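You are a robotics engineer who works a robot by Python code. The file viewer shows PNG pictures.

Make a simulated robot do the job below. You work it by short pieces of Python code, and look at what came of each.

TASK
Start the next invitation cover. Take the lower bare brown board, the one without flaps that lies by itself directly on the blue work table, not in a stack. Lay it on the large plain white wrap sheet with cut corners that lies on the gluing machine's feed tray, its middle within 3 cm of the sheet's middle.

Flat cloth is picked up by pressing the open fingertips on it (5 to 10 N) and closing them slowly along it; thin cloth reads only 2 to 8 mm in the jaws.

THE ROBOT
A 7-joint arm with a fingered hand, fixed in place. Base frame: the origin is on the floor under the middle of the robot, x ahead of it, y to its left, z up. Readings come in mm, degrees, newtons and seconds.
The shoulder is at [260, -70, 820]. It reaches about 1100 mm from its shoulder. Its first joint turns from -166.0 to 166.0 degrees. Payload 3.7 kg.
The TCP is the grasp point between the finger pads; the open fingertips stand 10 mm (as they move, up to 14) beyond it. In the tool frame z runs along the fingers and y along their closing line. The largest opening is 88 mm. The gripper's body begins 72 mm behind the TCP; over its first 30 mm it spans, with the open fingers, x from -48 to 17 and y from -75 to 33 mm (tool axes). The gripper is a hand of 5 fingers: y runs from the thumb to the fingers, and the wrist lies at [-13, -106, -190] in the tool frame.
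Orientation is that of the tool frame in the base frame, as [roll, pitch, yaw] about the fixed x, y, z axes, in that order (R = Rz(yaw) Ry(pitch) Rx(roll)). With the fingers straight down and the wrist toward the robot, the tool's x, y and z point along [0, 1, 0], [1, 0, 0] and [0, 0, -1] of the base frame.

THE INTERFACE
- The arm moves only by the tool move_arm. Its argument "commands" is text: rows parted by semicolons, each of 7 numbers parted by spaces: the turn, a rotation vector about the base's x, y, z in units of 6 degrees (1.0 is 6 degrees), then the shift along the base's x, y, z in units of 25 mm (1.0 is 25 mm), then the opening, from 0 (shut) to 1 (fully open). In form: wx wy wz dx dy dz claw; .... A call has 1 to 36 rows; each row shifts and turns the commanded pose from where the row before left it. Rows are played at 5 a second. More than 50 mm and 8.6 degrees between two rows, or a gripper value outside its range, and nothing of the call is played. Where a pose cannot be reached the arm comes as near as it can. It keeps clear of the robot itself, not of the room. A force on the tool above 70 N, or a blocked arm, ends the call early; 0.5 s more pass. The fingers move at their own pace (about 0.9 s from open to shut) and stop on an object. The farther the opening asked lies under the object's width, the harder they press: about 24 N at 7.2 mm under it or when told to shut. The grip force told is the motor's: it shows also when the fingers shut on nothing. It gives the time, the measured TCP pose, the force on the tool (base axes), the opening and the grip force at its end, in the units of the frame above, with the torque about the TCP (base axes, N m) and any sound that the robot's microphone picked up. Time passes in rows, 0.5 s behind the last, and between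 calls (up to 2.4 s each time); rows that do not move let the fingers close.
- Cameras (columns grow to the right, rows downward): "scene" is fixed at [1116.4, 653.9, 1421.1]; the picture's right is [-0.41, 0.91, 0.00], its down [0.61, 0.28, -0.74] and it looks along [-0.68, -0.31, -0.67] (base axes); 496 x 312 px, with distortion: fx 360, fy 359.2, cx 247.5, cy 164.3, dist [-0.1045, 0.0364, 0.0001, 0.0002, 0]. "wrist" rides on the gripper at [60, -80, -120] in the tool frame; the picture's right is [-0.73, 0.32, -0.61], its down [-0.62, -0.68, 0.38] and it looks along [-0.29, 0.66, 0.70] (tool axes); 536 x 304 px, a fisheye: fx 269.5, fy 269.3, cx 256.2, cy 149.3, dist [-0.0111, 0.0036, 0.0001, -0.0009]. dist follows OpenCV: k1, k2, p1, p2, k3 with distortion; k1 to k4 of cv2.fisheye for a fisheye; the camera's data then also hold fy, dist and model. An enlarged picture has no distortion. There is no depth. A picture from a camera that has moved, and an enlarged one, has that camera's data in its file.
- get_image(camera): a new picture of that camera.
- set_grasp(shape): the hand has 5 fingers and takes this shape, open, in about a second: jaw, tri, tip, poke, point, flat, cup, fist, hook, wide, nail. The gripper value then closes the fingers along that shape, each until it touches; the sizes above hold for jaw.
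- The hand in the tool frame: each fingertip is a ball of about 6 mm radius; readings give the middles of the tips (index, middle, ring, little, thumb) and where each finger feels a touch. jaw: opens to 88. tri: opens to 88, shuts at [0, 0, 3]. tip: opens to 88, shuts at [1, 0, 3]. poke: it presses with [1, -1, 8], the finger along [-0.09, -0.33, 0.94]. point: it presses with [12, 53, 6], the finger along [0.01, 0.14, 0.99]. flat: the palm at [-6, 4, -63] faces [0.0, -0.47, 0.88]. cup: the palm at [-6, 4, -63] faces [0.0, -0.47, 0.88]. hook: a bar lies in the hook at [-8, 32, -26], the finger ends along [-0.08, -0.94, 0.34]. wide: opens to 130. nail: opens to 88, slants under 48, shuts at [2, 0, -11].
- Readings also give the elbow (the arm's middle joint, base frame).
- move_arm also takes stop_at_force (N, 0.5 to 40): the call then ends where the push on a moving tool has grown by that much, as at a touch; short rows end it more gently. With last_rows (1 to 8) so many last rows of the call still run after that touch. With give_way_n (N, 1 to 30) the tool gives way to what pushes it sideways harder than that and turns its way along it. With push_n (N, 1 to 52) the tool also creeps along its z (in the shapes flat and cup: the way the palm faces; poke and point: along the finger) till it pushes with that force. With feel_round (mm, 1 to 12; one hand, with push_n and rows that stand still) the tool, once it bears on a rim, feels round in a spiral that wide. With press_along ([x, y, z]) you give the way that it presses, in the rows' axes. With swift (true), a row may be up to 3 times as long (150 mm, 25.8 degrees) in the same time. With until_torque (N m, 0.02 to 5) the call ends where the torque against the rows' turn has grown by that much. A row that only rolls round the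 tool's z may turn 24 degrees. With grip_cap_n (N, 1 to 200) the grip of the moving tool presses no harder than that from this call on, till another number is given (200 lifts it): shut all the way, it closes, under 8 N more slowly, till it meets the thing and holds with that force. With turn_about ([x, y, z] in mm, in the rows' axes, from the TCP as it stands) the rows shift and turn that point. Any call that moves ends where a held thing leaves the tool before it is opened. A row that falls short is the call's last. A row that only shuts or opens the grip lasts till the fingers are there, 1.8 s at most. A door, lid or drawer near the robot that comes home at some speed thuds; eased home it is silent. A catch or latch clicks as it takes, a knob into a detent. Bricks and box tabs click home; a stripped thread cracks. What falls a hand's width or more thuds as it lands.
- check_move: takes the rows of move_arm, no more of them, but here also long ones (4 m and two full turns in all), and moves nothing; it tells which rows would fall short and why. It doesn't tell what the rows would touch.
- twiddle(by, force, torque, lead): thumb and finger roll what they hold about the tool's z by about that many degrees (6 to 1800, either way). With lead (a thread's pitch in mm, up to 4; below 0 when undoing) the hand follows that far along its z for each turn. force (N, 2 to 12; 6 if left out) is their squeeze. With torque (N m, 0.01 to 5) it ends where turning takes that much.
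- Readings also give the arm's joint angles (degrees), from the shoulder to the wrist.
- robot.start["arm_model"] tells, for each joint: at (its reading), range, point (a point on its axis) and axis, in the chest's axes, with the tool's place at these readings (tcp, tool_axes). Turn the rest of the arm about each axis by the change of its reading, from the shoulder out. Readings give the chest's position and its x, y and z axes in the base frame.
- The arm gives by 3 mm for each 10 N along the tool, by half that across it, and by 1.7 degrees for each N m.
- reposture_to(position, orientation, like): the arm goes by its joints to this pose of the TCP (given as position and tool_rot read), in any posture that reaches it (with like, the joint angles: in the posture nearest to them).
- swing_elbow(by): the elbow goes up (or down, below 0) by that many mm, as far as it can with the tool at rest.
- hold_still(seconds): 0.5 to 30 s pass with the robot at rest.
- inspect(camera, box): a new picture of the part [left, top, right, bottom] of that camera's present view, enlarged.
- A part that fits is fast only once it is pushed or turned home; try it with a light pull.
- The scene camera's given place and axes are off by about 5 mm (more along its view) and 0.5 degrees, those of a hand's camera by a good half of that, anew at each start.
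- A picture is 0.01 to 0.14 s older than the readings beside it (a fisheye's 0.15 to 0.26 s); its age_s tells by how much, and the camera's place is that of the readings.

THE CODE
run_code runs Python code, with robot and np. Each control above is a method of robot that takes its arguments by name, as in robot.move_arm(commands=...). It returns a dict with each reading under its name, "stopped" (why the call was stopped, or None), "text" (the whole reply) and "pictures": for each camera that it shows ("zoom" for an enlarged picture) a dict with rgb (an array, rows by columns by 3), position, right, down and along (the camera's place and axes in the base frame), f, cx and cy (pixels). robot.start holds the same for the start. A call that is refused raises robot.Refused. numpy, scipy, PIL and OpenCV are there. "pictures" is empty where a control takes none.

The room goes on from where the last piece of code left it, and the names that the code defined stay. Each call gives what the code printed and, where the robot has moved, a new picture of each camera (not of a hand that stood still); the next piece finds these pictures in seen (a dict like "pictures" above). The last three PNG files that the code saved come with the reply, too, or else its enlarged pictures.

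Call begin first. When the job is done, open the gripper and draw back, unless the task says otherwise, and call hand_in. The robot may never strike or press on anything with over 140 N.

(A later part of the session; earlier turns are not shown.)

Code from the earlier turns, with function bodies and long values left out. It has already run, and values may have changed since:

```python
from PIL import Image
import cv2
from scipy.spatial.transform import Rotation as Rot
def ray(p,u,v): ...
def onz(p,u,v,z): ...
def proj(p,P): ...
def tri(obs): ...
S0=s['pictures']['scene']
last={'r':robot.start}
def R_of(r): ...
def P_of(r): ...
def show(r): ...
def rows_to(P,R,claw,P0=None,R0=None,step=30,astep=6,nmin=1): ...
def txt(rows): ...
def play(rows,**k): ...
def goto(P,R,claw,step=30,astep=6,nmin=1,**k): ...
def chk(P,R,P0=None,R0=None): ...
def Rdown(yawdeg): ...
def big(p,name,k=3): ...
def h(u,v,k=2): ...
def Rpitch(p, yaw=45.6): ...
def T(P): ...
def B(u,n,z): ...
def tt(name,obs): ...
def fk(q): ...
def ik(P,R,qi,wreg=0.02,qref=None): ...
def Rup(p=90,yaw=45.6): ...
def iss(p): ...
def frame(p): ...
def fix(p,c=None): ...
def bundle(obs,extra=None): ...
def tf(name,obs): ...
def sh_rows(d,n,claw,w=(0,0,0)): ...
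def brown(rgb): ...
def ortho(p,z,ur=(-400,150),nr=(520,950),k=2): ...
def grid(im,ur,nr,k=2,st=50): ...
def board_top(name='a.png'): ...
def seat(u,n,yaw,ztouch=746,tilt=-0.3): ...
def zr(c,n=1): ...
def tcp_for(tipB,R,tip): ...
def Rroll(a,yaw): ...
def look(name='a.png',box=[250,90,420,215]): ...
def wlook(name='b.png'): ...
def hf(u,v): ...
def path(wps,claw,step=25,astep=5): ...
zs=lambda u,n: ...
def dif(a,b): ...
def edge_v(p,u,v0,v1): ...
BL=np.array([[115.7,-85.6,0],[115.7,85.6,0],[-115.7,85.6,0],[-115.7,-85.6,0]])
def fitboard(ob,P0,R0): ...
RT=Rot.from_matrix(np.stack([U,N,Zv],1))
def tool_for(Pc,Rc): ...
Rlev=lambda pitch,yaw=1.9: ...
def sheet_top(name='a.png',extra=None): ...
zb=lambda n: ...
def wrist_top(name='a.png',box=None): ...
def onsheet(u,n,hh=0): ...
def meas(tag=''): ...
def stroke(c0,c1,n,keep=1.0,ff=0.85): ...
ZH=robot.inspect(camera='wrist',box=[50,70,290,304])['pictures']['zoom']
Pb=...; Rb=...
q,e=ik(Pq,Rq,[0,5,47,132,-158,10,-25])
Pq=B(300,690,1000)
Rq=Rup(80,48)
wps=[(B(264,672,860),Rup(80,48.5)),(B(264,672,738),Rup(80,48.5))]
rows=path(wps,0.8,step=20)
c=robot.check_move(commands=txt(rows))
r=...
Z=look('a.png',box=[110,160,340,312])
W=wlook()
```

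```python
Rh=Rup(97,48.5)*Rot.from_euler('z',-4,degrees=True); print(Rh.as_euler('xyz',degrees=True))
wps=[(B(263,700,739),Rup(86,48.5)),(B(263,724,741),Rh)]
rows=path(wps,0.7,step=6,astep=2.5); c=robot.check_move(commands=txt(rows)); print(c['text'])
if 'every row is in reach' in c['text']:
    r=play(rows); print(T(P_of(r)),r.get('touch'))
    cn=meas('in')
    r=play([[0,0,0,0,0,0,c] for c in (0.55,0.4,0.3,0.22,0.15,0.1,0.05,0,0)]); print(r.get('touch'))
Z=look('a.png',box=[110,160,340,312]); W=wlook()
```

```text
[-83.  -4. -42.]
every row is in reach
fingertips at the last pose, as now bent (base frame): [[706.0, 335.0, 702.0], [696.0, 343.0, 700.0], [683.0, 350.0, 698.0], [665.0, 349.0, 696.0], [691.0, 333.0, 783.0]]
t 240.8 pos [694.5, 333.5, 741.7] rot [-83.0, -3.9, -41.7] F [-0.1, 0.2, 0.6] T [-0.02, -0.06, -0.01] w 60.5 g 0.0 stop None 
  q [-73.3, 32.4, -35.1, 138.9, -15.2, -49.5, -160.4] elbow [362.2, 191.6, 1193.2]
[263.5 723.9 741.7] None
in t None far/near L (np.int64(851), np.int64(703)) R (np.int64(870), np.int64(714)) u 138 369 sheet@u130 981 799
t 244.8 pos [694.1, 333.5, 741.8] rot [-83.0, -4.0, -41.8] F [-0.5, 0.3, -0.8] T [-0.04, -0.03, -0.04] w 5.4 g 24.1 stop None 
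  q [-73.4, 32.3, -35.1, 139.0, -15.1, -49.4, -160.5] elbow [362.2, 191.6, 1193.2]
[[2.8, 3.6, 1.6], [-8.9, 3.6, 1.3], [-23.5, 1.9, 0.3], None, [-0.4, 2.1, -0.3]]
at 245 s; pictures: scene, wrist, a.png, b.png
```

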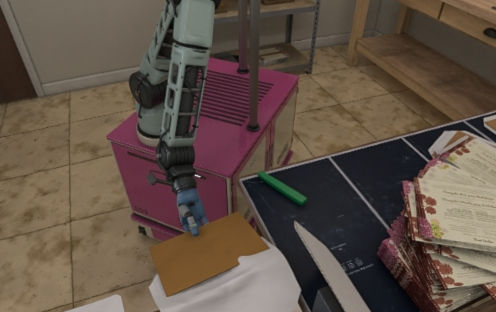

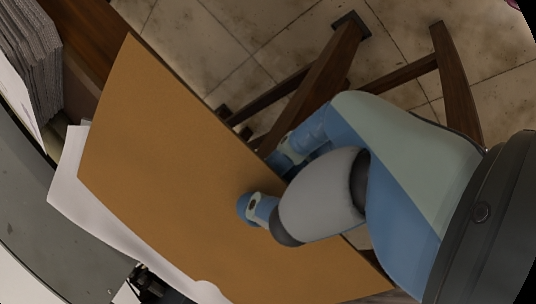

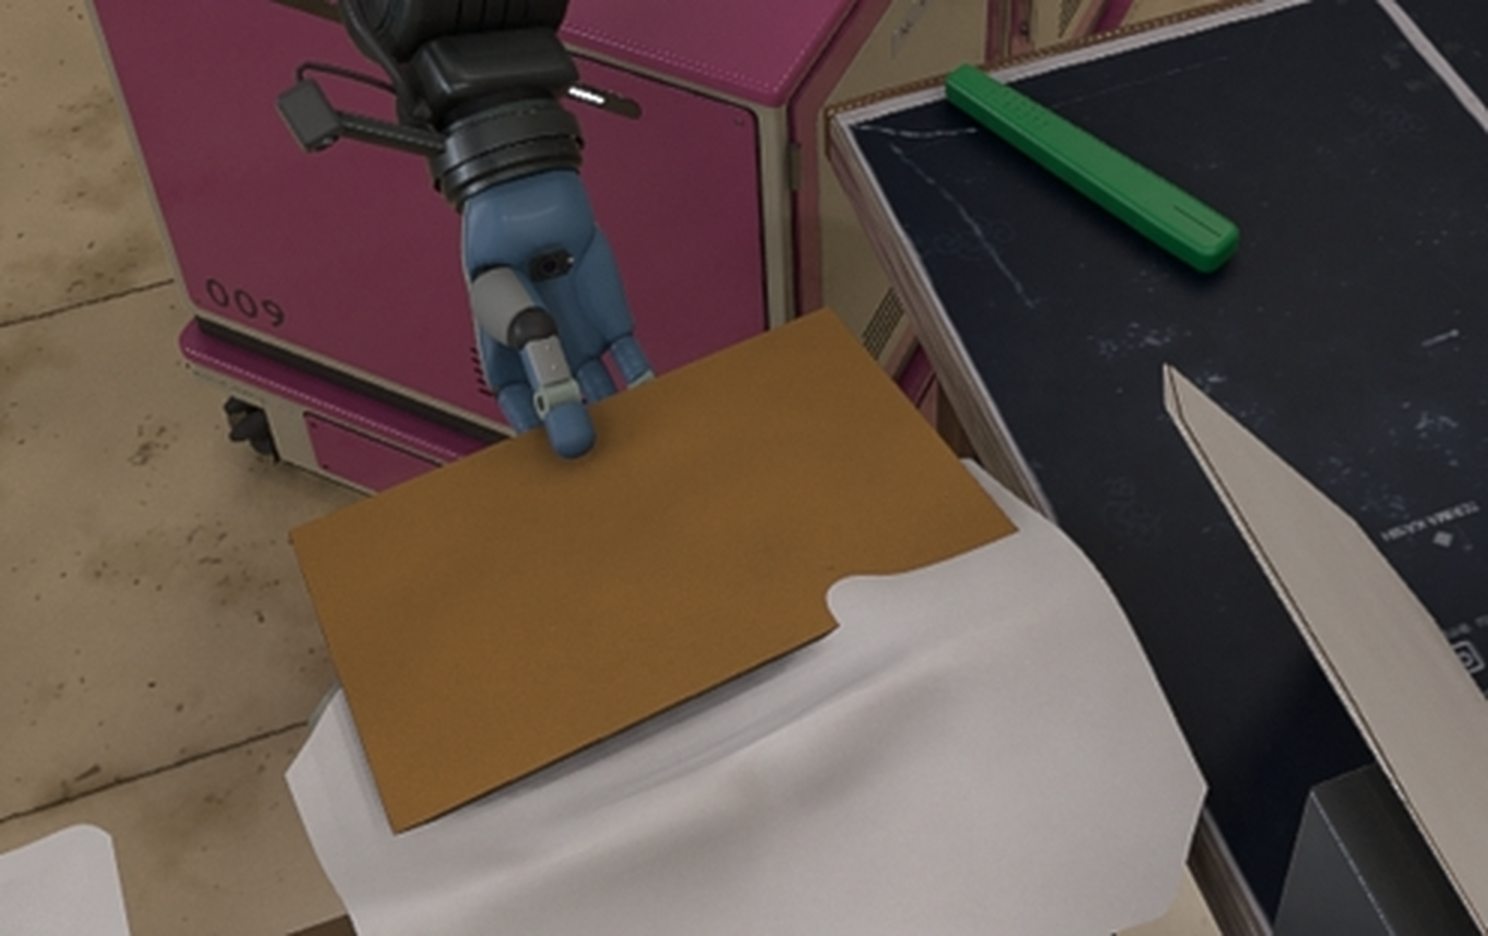

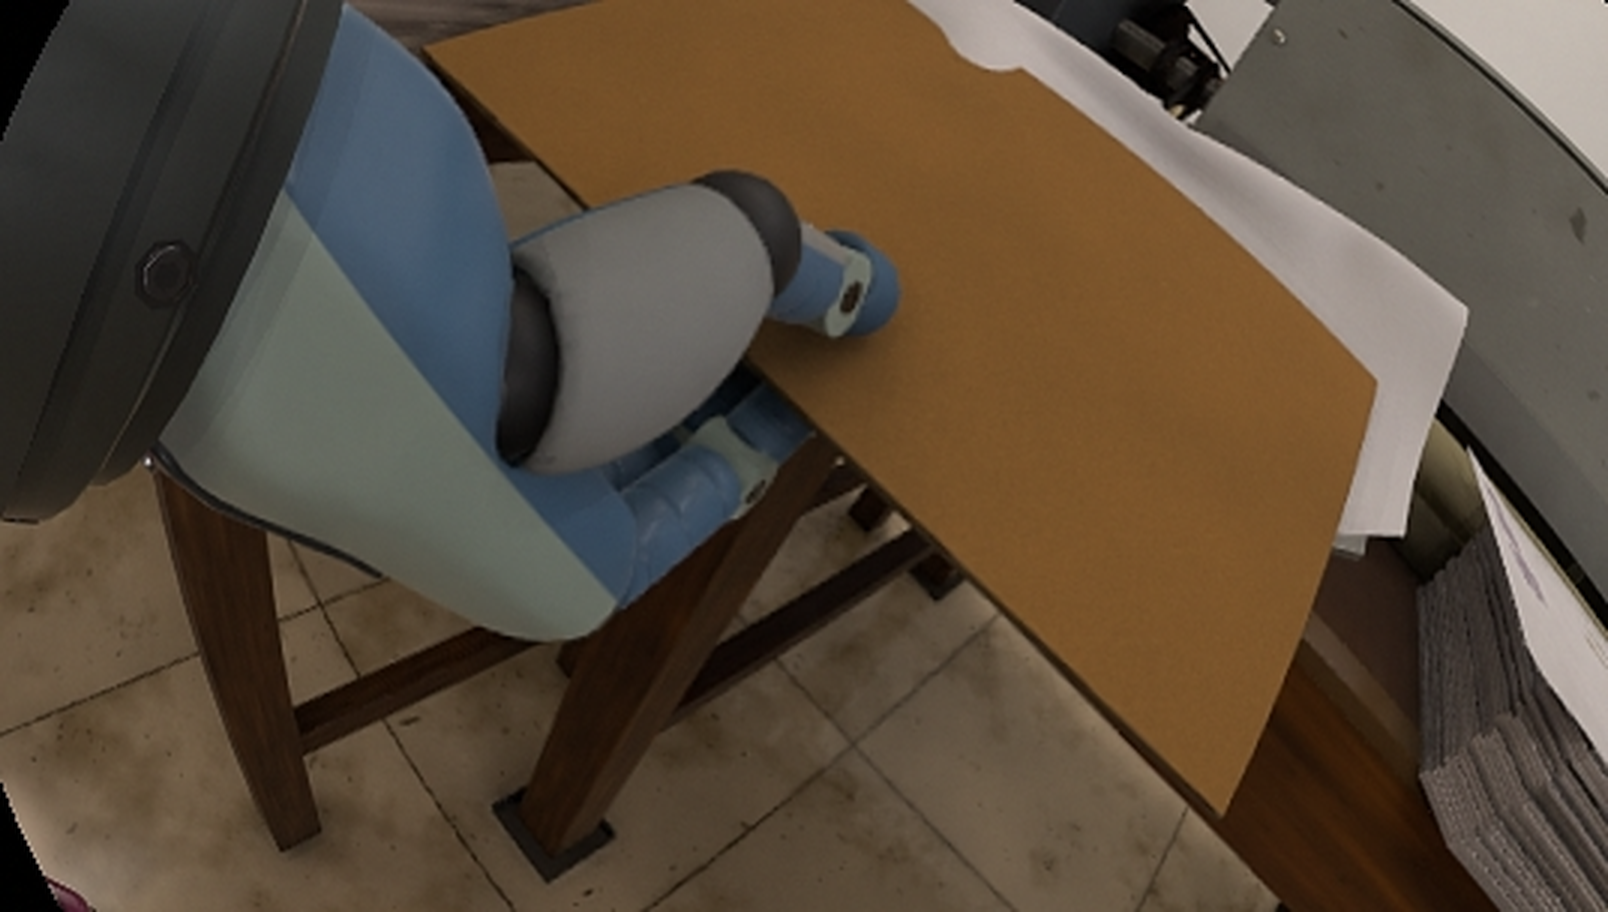

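```python
Pb,Rb=fitboard([(Z,0,*h(289,533,3)),(Z,1,*h(395,833,3)),(Z,3,*h(829,306,3)),(W,0,*hf(1227,811)),(W,1,*hf(1377,381)),(W,3,*hf(422,47))],B(257,790,750),RT)
print([T(x) for x in Rb.apply(BL)+Pb])
Rt_=R_of(last['r']); Pbt=Rt_.inv().apply(Pb-P_of(last['r'])); Rbt=Rt_.inv()*Rb; print(Pbt)
P1,R1=tool_for(B(256,768,753),Rlev(6,1.9)); print(T(P1),R1.as_euler('xyz',degrees=True))
rows=rows_to(P1,R1,0,step=2,astep=0.8); c=robot.check_move(commands=txt(rows)); print(c['text'])
r=play(rows); print(r.get('touch'))
Z=look('a.png',box=[110,160,340,312]); W=wlook()
```

```text
centre [253.1 785.5 759.6] tilt(about u,about n,yaw) [15.3  2.4  5.6] res 0.78
[array([375.3, 714.6, 732.2]), array([361. , 879.1, 777.3]), array([131. , 856.5, 786.9]), array([145.3, 692. , 741.8])]
[ -6.  -10.5  64. ]
[262.7 703.5 745.7] [-92.2  -6.8 -44.5]
every row is in reach
fingertips at the last pose, as now bent (base frame): [[685.0, 318.0, 739.0], [676.0, 326.0, 737.0], [664.0, 334.0, 737.0], [647.0, 335.0, 736.0], [680.0, 319.0, 746.0]]
t 247.8 pos [679.8, 319.6, 745.5] rot [-91.9, -6.6, -44.6] F [0.7, -1.1, -0.9] T [-0.02, 0.01, -0.02] w 5.3 g 23.9 stop None 
  q [-86.4, 30.7, -47.5, 139.5, -19.6, -35.7, -152.9] elbow [307.7, 188.3, 1208.8]
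[[4.1, 5.3, 2.0], [-7.7, 3.1, 0.3], [-21.6, 1.0, -0.2], None, [0.2, 1.5, -0.8]]
at 248 s; pictures: scene, wrist, a.png, b.png
```

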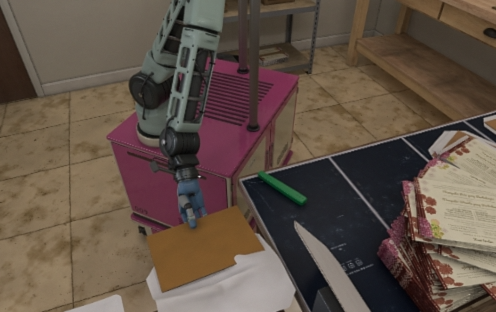

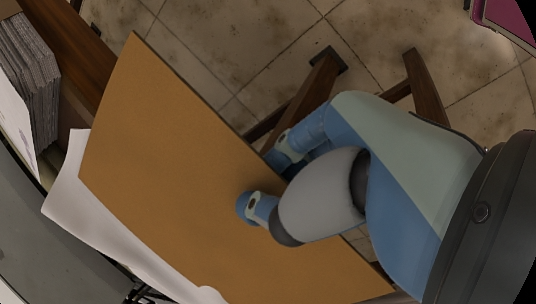

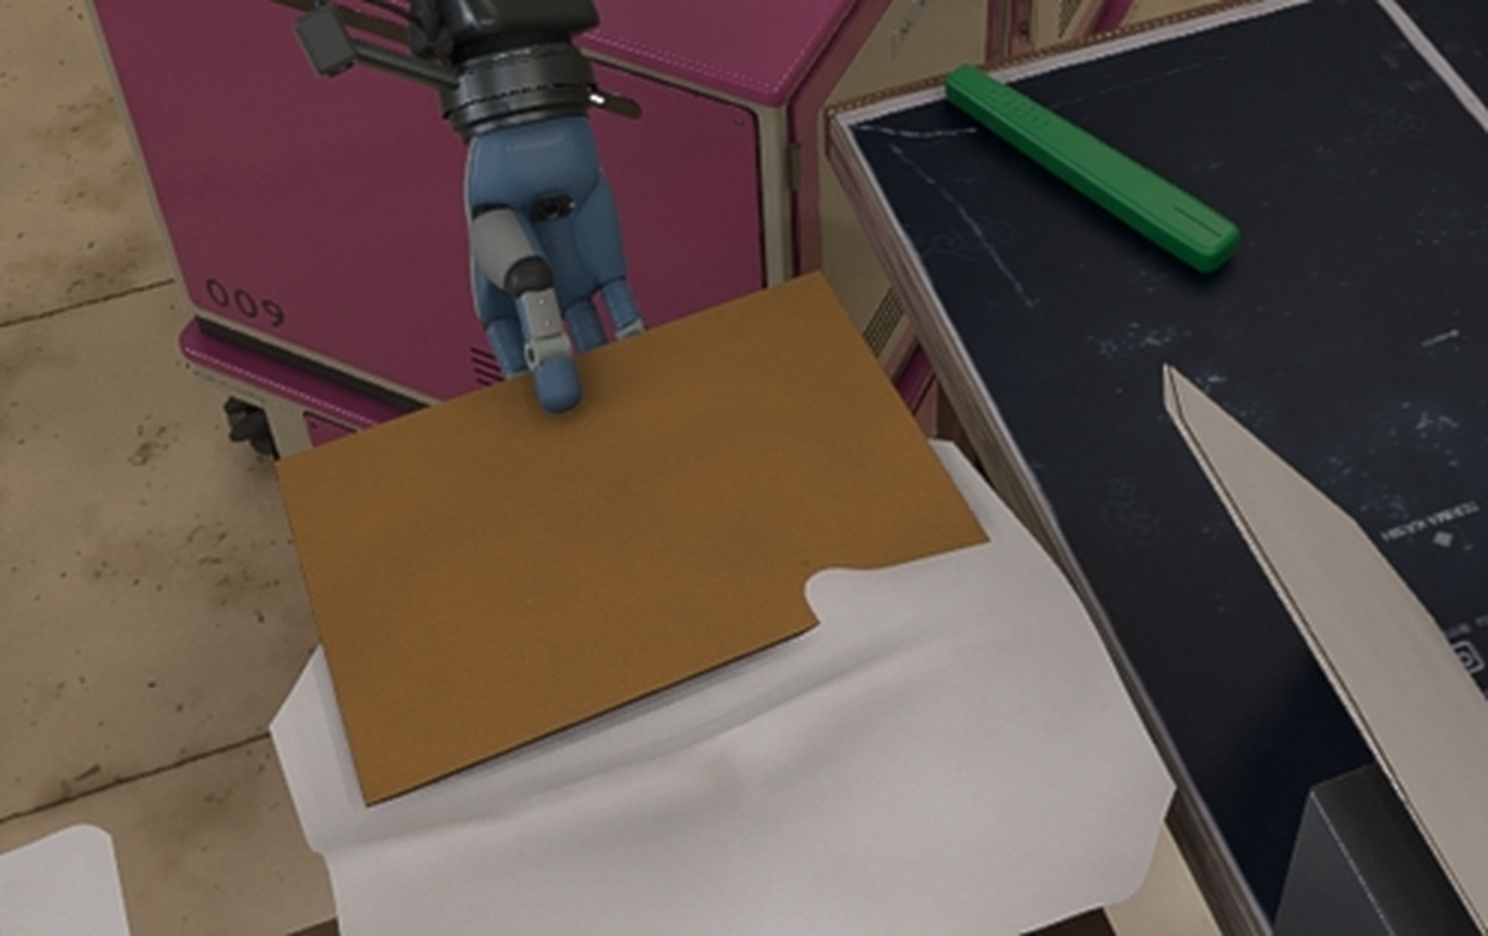

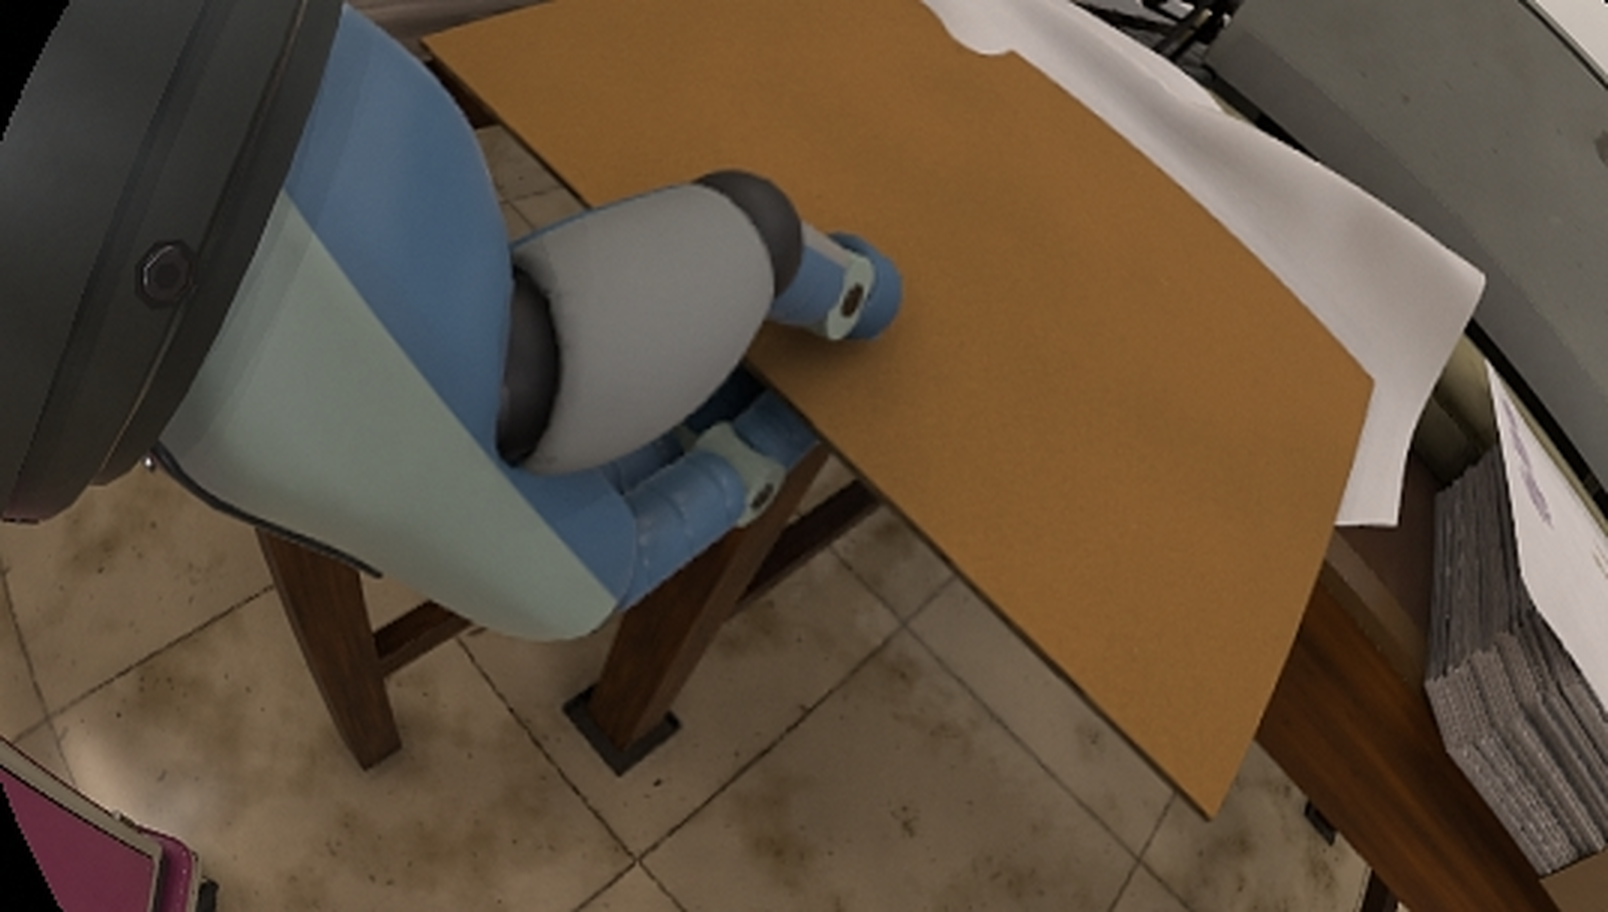

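```python
def edge_pose(E,pitch,yaw=1.9,roll=0):
    Rc=RT*Rot.from_euler('xyz',[pitch,roll,yaw],degrees=True); return tool_for(E-Rc.apply([0,85.6,0]),Rc)
E=B(253.5,853,762)
wps=[edge_pose(E+[0,0,d],p) for p,d in((-5,0),(-15,0),(-25,0),(-35,1))]
print([T(w[0]) for w in wps])
rows=path(wps,0,step=8,astep=2.5); c=robot.check_move(commands=txt(rows)); print(len(rows),c['text'])
r=play(rows); print(r.get('touch'))
Z=look('a.png',box=[110,160,340,312]); W=wlook()
```

```text
[array([263.1, 703. , 774.7]), array([262.9, 707.5, 800.5]), array([262.6, 716.4, 825.2]), array([262.2, 729.4, 849. ])]
19 every row is in reach
fingertips at the last pose, as now bent (base frame): [[701.0, 332.0, 842.0], [690.0, 340.0, 841.0], [679.0, 349.0, 843.0], [663.0, 350.0, 848.0], [700.0, 337.0, 850.0]]
t 252.4 pos [697.0, 336.8, 849.2] rot [-133.7, -6.3, -39.2] F [-0.1, 0.1, -1.2] T [-0.02, -0.01, 0.0] w 3.9 g 24.0 stop None 
  q [-25.8, 16.9, 24.0, 109.2, -17.3, 46.8, -172.0] elbow [407.7, 22.3, 1255.5]
[[4.5, 3.8, 2.0], [-8.8, 2.3, 0.2], [-23.7, 1.2, -1.4], None, [0.3, 1.8, 0.3]]
at 252 s; pictures: scene, wrist, a.png, b.png
```

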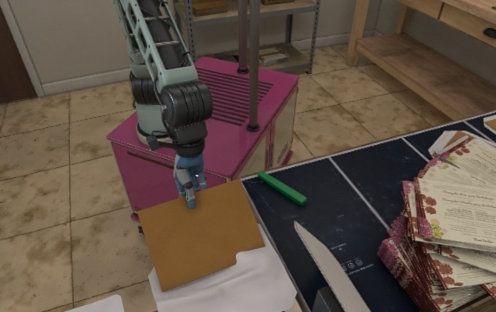

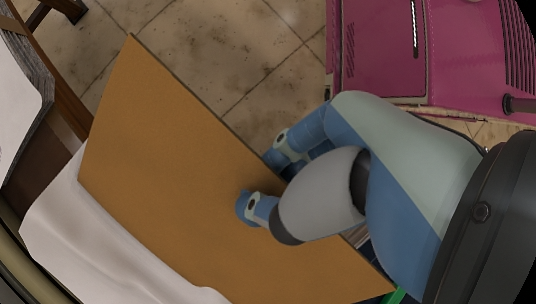

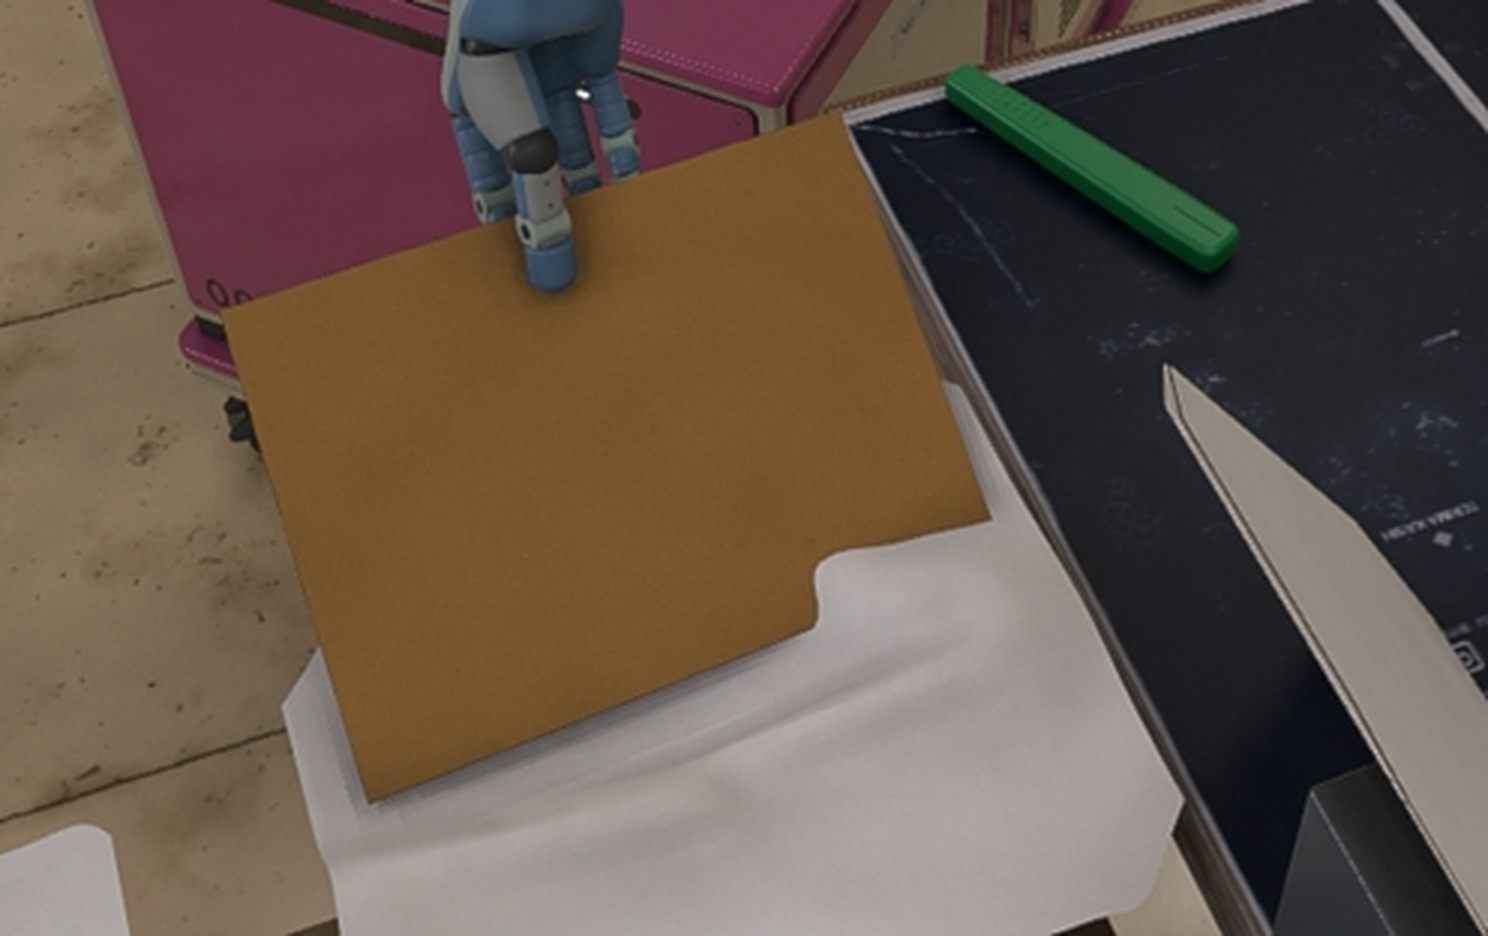

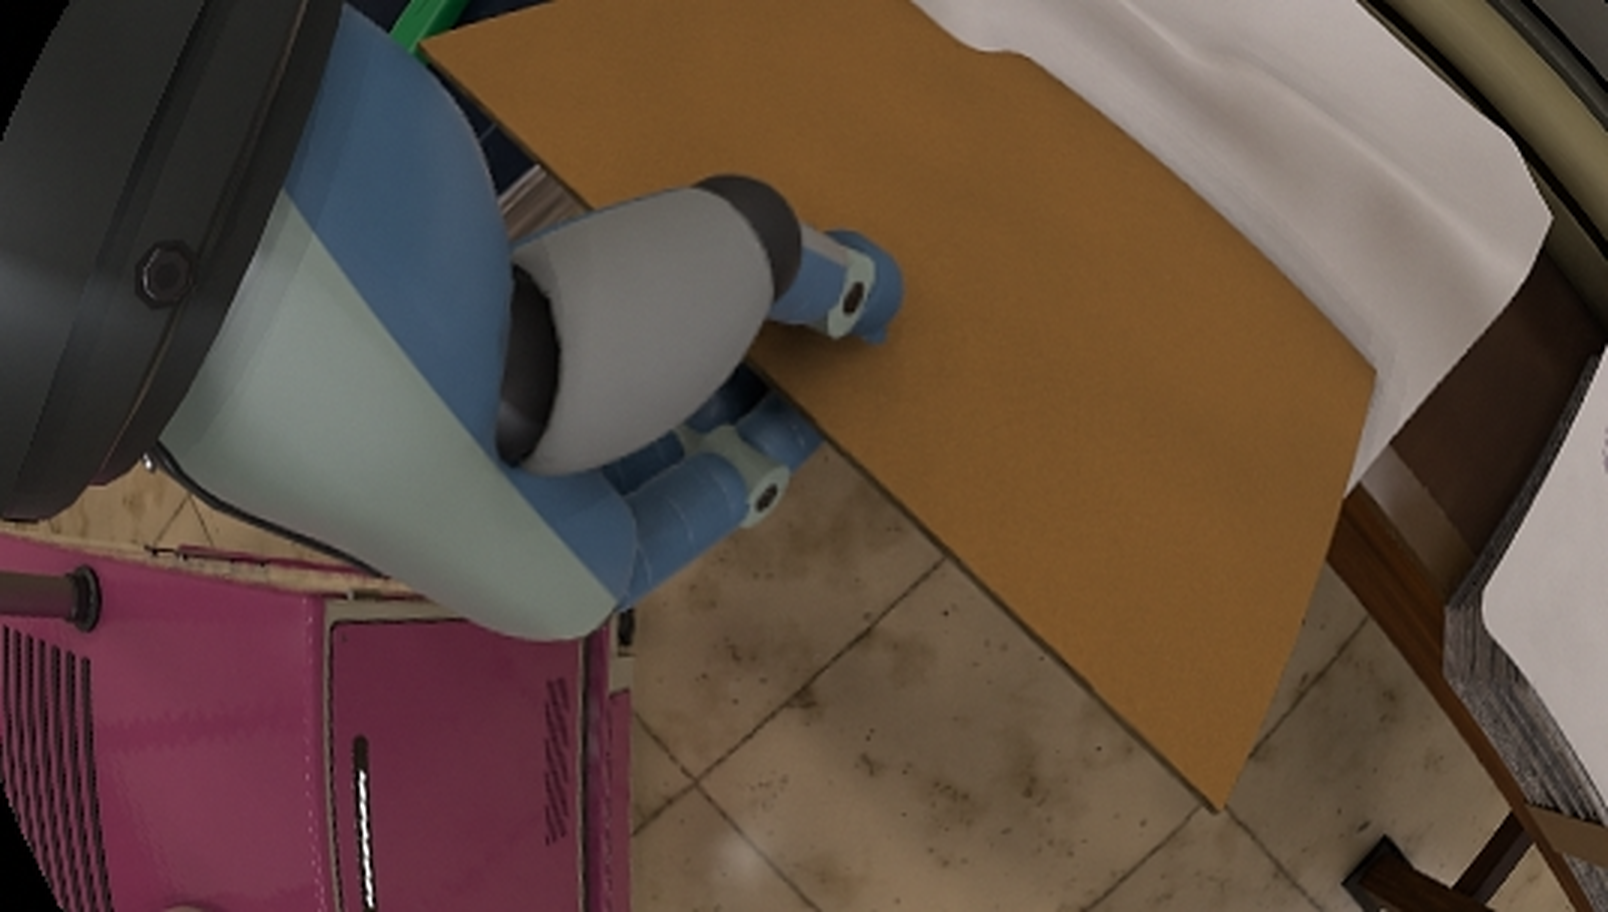

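```python
Zq=look('a.png',box=[215,215,300,285])
Wq=robot.inspect(camera='wrist',box=[150,250,290,304])['pictures']['zoom']; Image.fromarray(Wq['rgb'][::-1,::-1]).resize((Wq['rgb'].shape[1]*2,Wq['rgb'].shape[0]*2),Image.LANCZOS).save('b.png')
Pb,Rb=fitboard([(Z,0,*h(220,311,3)),(Z,1,*h(370,802,3)),(Z,3,*h(839,111,3)),(W,0,*hf(1222,808)),(W,1,*hf(1376,372)),(W,3,*hf(420,42))],B(257,790,800),Rlev(-35))
print([T(x) for x in Rb.apply(BL)+Pb])
```

```text
centre [256.4 783.1 814.7] tilt(about u,about n,yaw) [-34.3   1.    2.1] res 0.65
[array([375.5, 716.8, 860.9]), array([368.6, 858.1, 764.6]), array([137.4, 849.5, 768.5]), array([144.3, 708.1, 864.8])]
at 252 s; pictures: a.png, b.png
```

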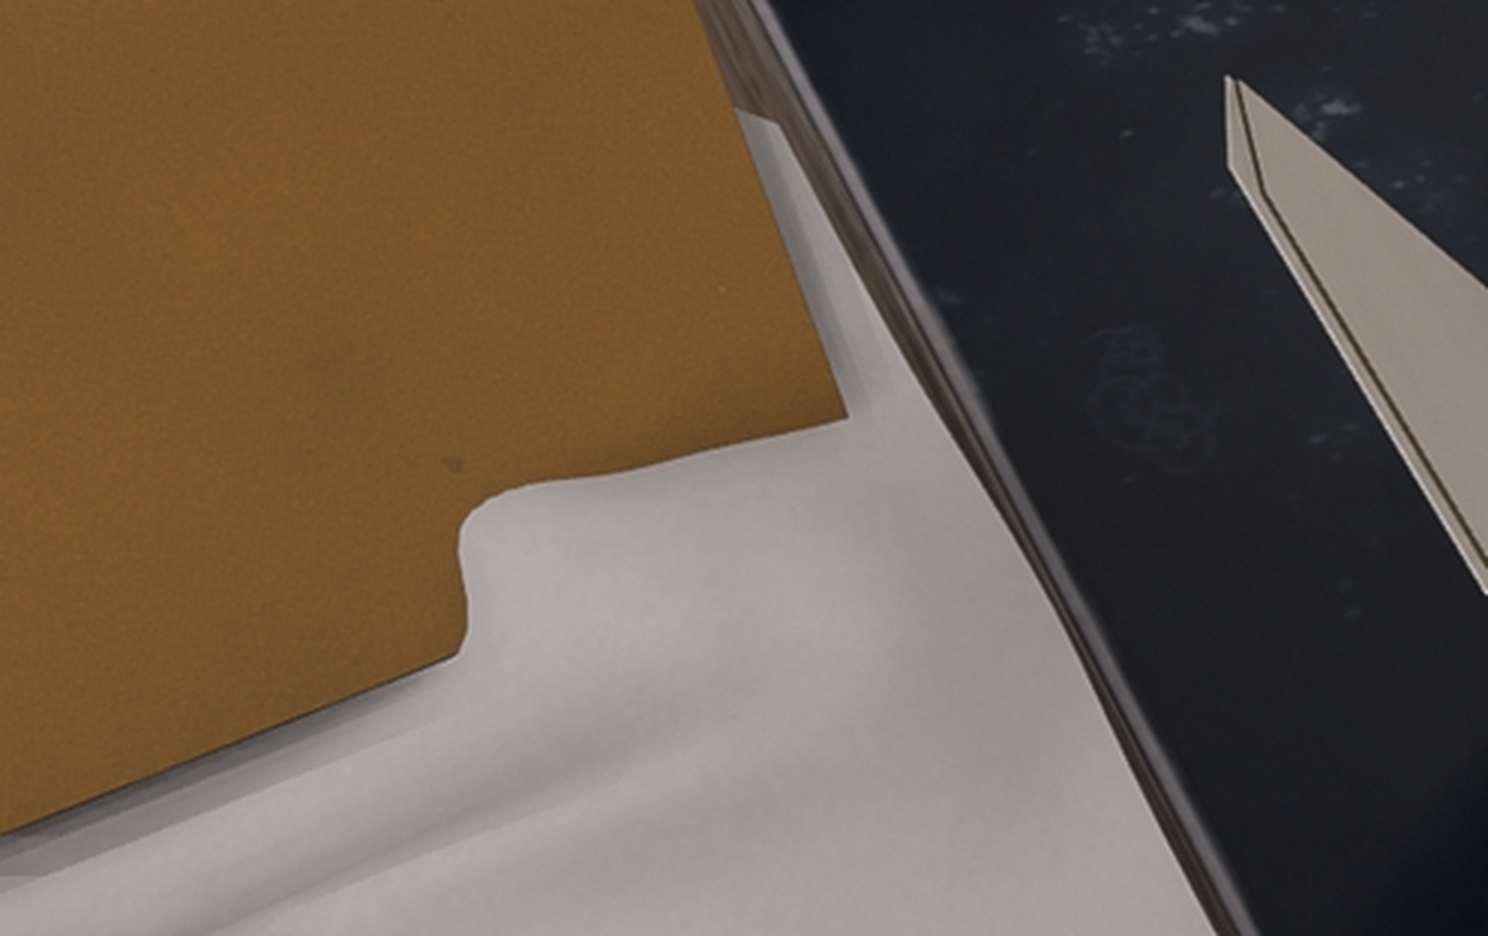

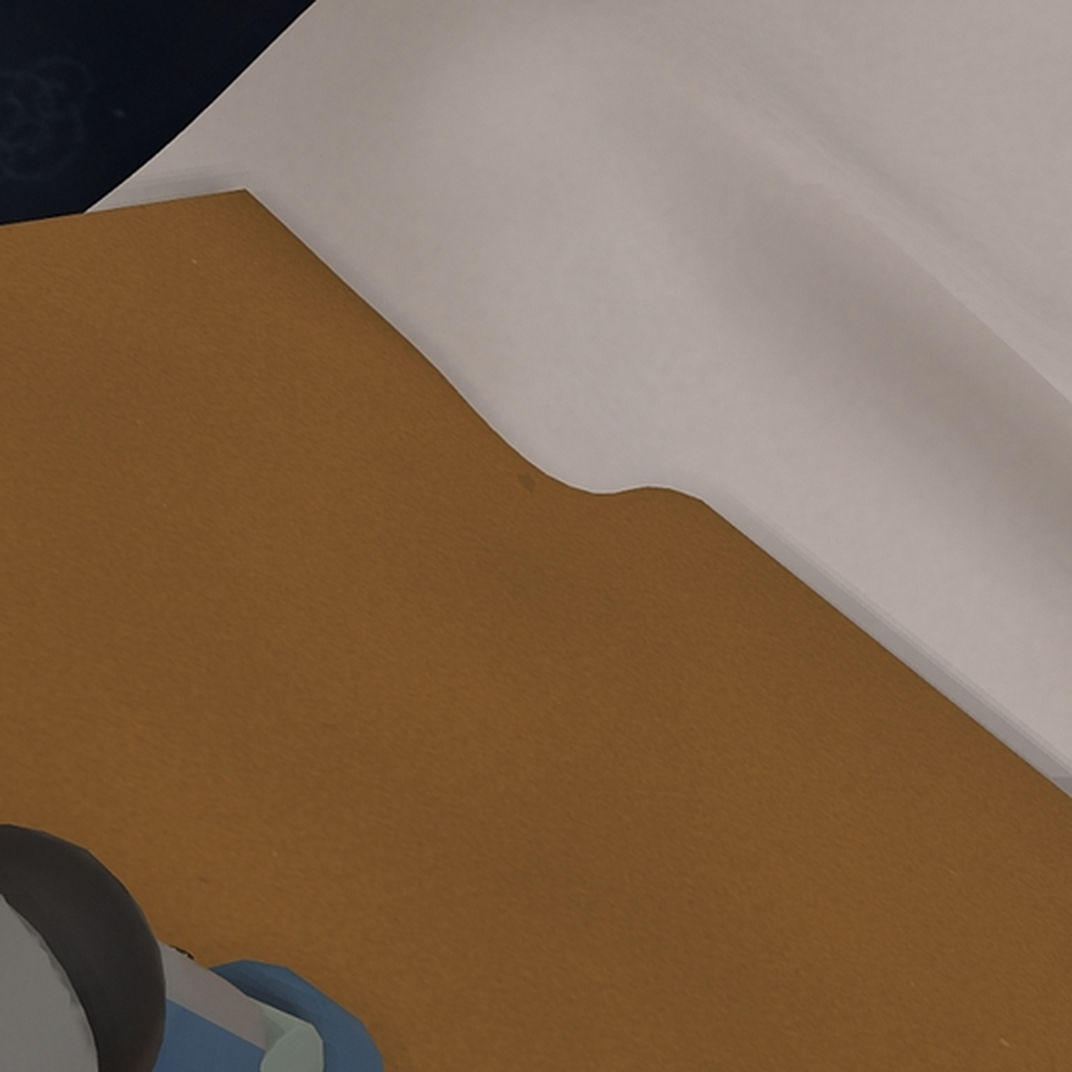

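```python
Rt_=R_of(last['r']); Pbt=Rt_.inv().apply(Pb-P_of(last['r'])); Rbt=Rt_.inv()*Rb; print(Pbt)
E=B(253,853,766)
wps=[edge_pose(E,p) for p in(-45,-54,-62)]
print([T(w[0]) for w in wps])
rows=path(wps,0,step=8,astep=2.5); c=robot.check_move(commands=txt(rows)); print(len(rows),c['text'])
if 'every row is in reach' in c['text']:
    r=play(rows); print(r.get('touch'))
    Z=look('a.png',box=[110,160,340,312]); W=wlook()
```

```text
[ -5.3 -13.6  63.7]
[array([260.4, 744.6, 870.8]), array([259.8, 762.3, 886.5]), array([259.2, 780. , 897.9])]
13 every row is in reach
fingertips at the last pose, as now bent (base frame): [[734.0, 369.0, 893.0], [723.0, 378.0, 893.0], [711.0, 387.0, 894.0], [698.0, 391.0, 903.0], [734.0, 378.0, 898.0]]
t 256.2 pos [732.5, 375.9, 897.8] rot [-161.4, -5.0, -36.5] F [-0.1, 0.1, -0.2] T [-0.05, -0.03, -0.03] w 3.8 g 24.4 stop None 
  q [-26.9, 34.3, 31.9, 76.6, -20.9, 93.0, -173.0] elbow [508.0, 82.0, 1186.7]
[[4.6, 3.5, 2.5], [-9.4, 1.9, 1.0], [-23.6, 0.9, -0.7], None, [0.2, 0.8, 0.2]]
at 256 s; pictures: scene, wrist, a.png, b.png
```

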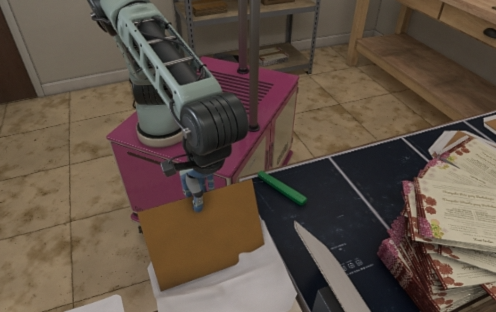

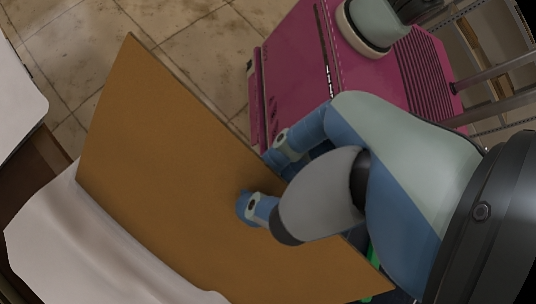

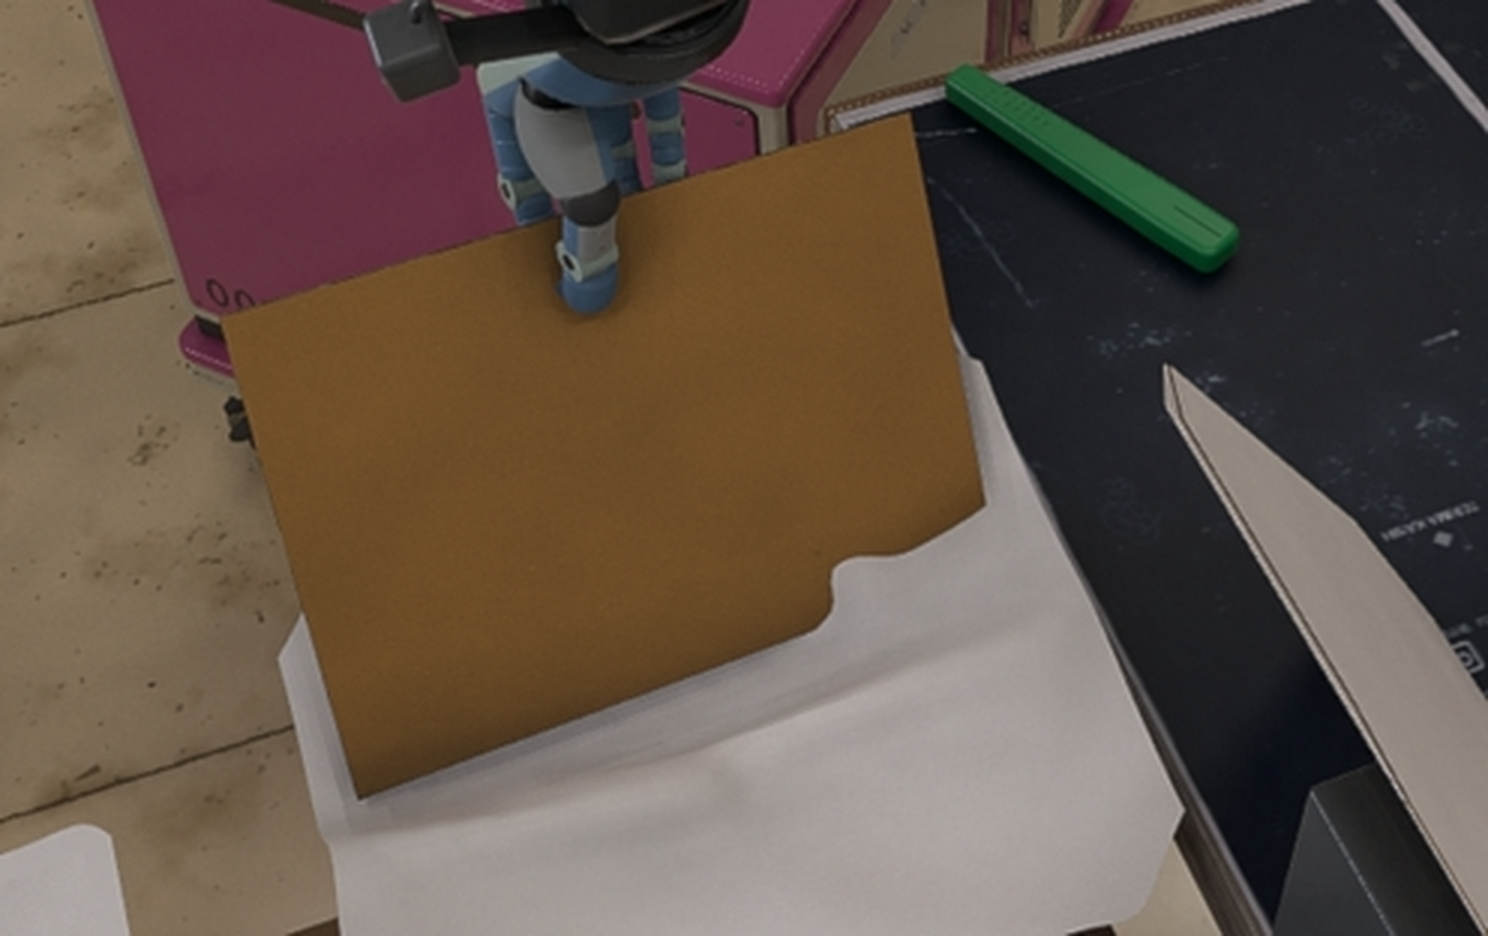

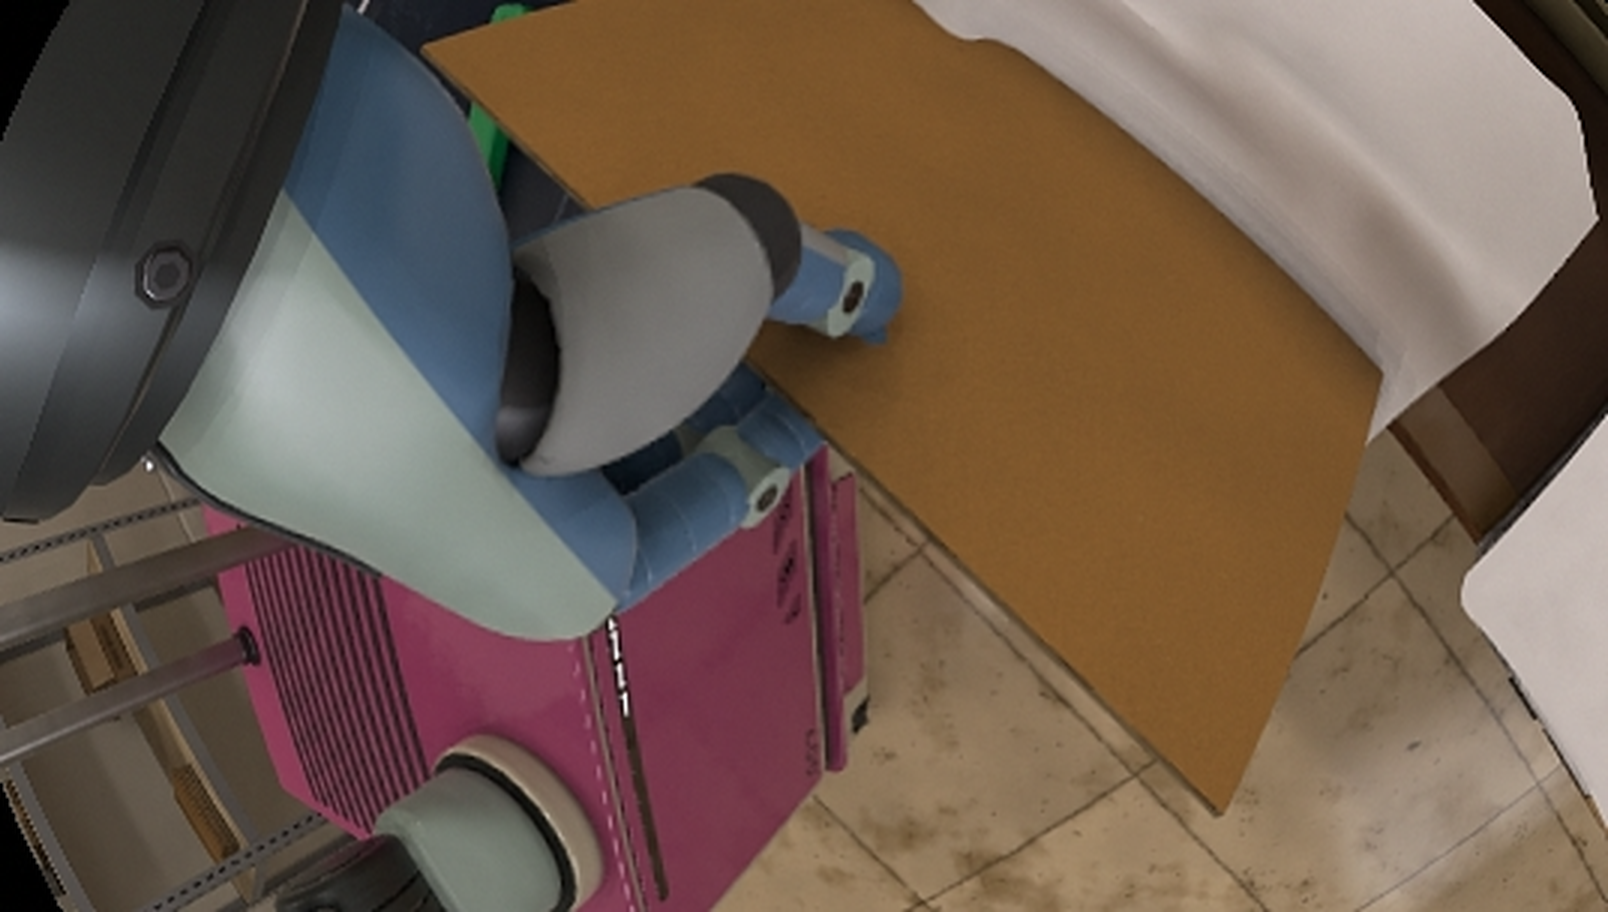

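```python
def corner_view(Pb,Rb,name=None):
    # board-plane view of the far-left corner from the scene camera
    c=proj(fix(S0),Pb+Rb.apply([-75,70,0]))[0]
    Zq=robot.inspect(camera='scene',box=[int(c[0]-42),int(min(c[1]+28,312)-56),int(c[0]+42),int(min(c[1]+28,312))])['pictures']['zoom']
    xs=np.arange(-140,10,.25); ys=np.arange(110,30,-.25); xx,yy=np.meshgrid(xs,ys)
    P=Rb.apply(np.stack([xx,yy,0*xx],-1).reshape(-1,3))+Pb
    px=proj(fix(Zq),P).reshape(*xx.shape,2).astype(np.float32)
    im=cv2.remap(Zq['rgb'],px[...,0],px[...,1],cv2.INTER_CUBIC)
    cv2.rectangle(im,(int((140-115.7)*4),int((110-85.6)*4)),(700,400),(0,255,255),1)
    return im
def board_now():
    Rt=R_of(last['r']); return P_of(last['r'])+Rt.apply(Pbt),Rt*Rbt
ims=[corner_view(*board_now())]
r=goto(P_of(last['r'])+[0,0,35],None,0,step=5)
ims.append(corner_view(*board_now()))
r=robot.hold_still(seconds=5); last['r']=r
ims.append(corner_view(*board_now()))
Image.fromarray(np.concatenate(ims,0)).save('c.png')
Z=look('a.png',box=[110,160,340,312]); W=wlook()
```

```text
t 258.0 pos [733.2, 376.8, 932.7] rot [-161.4, -5.0, -36.5] F [0.4, 0.4, -1.6] T [-0.01, -0.01, -0.03] w 4.2 g 23.4 stop None 
  q [-25.6, 34.0, 35.2, 73.0, -21.9, 97.6, -172.7] elbow [511.7, 75.2, 1188.1]
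at 263 s; pictures: scene, wrist, c.png, a.png, b.png
```

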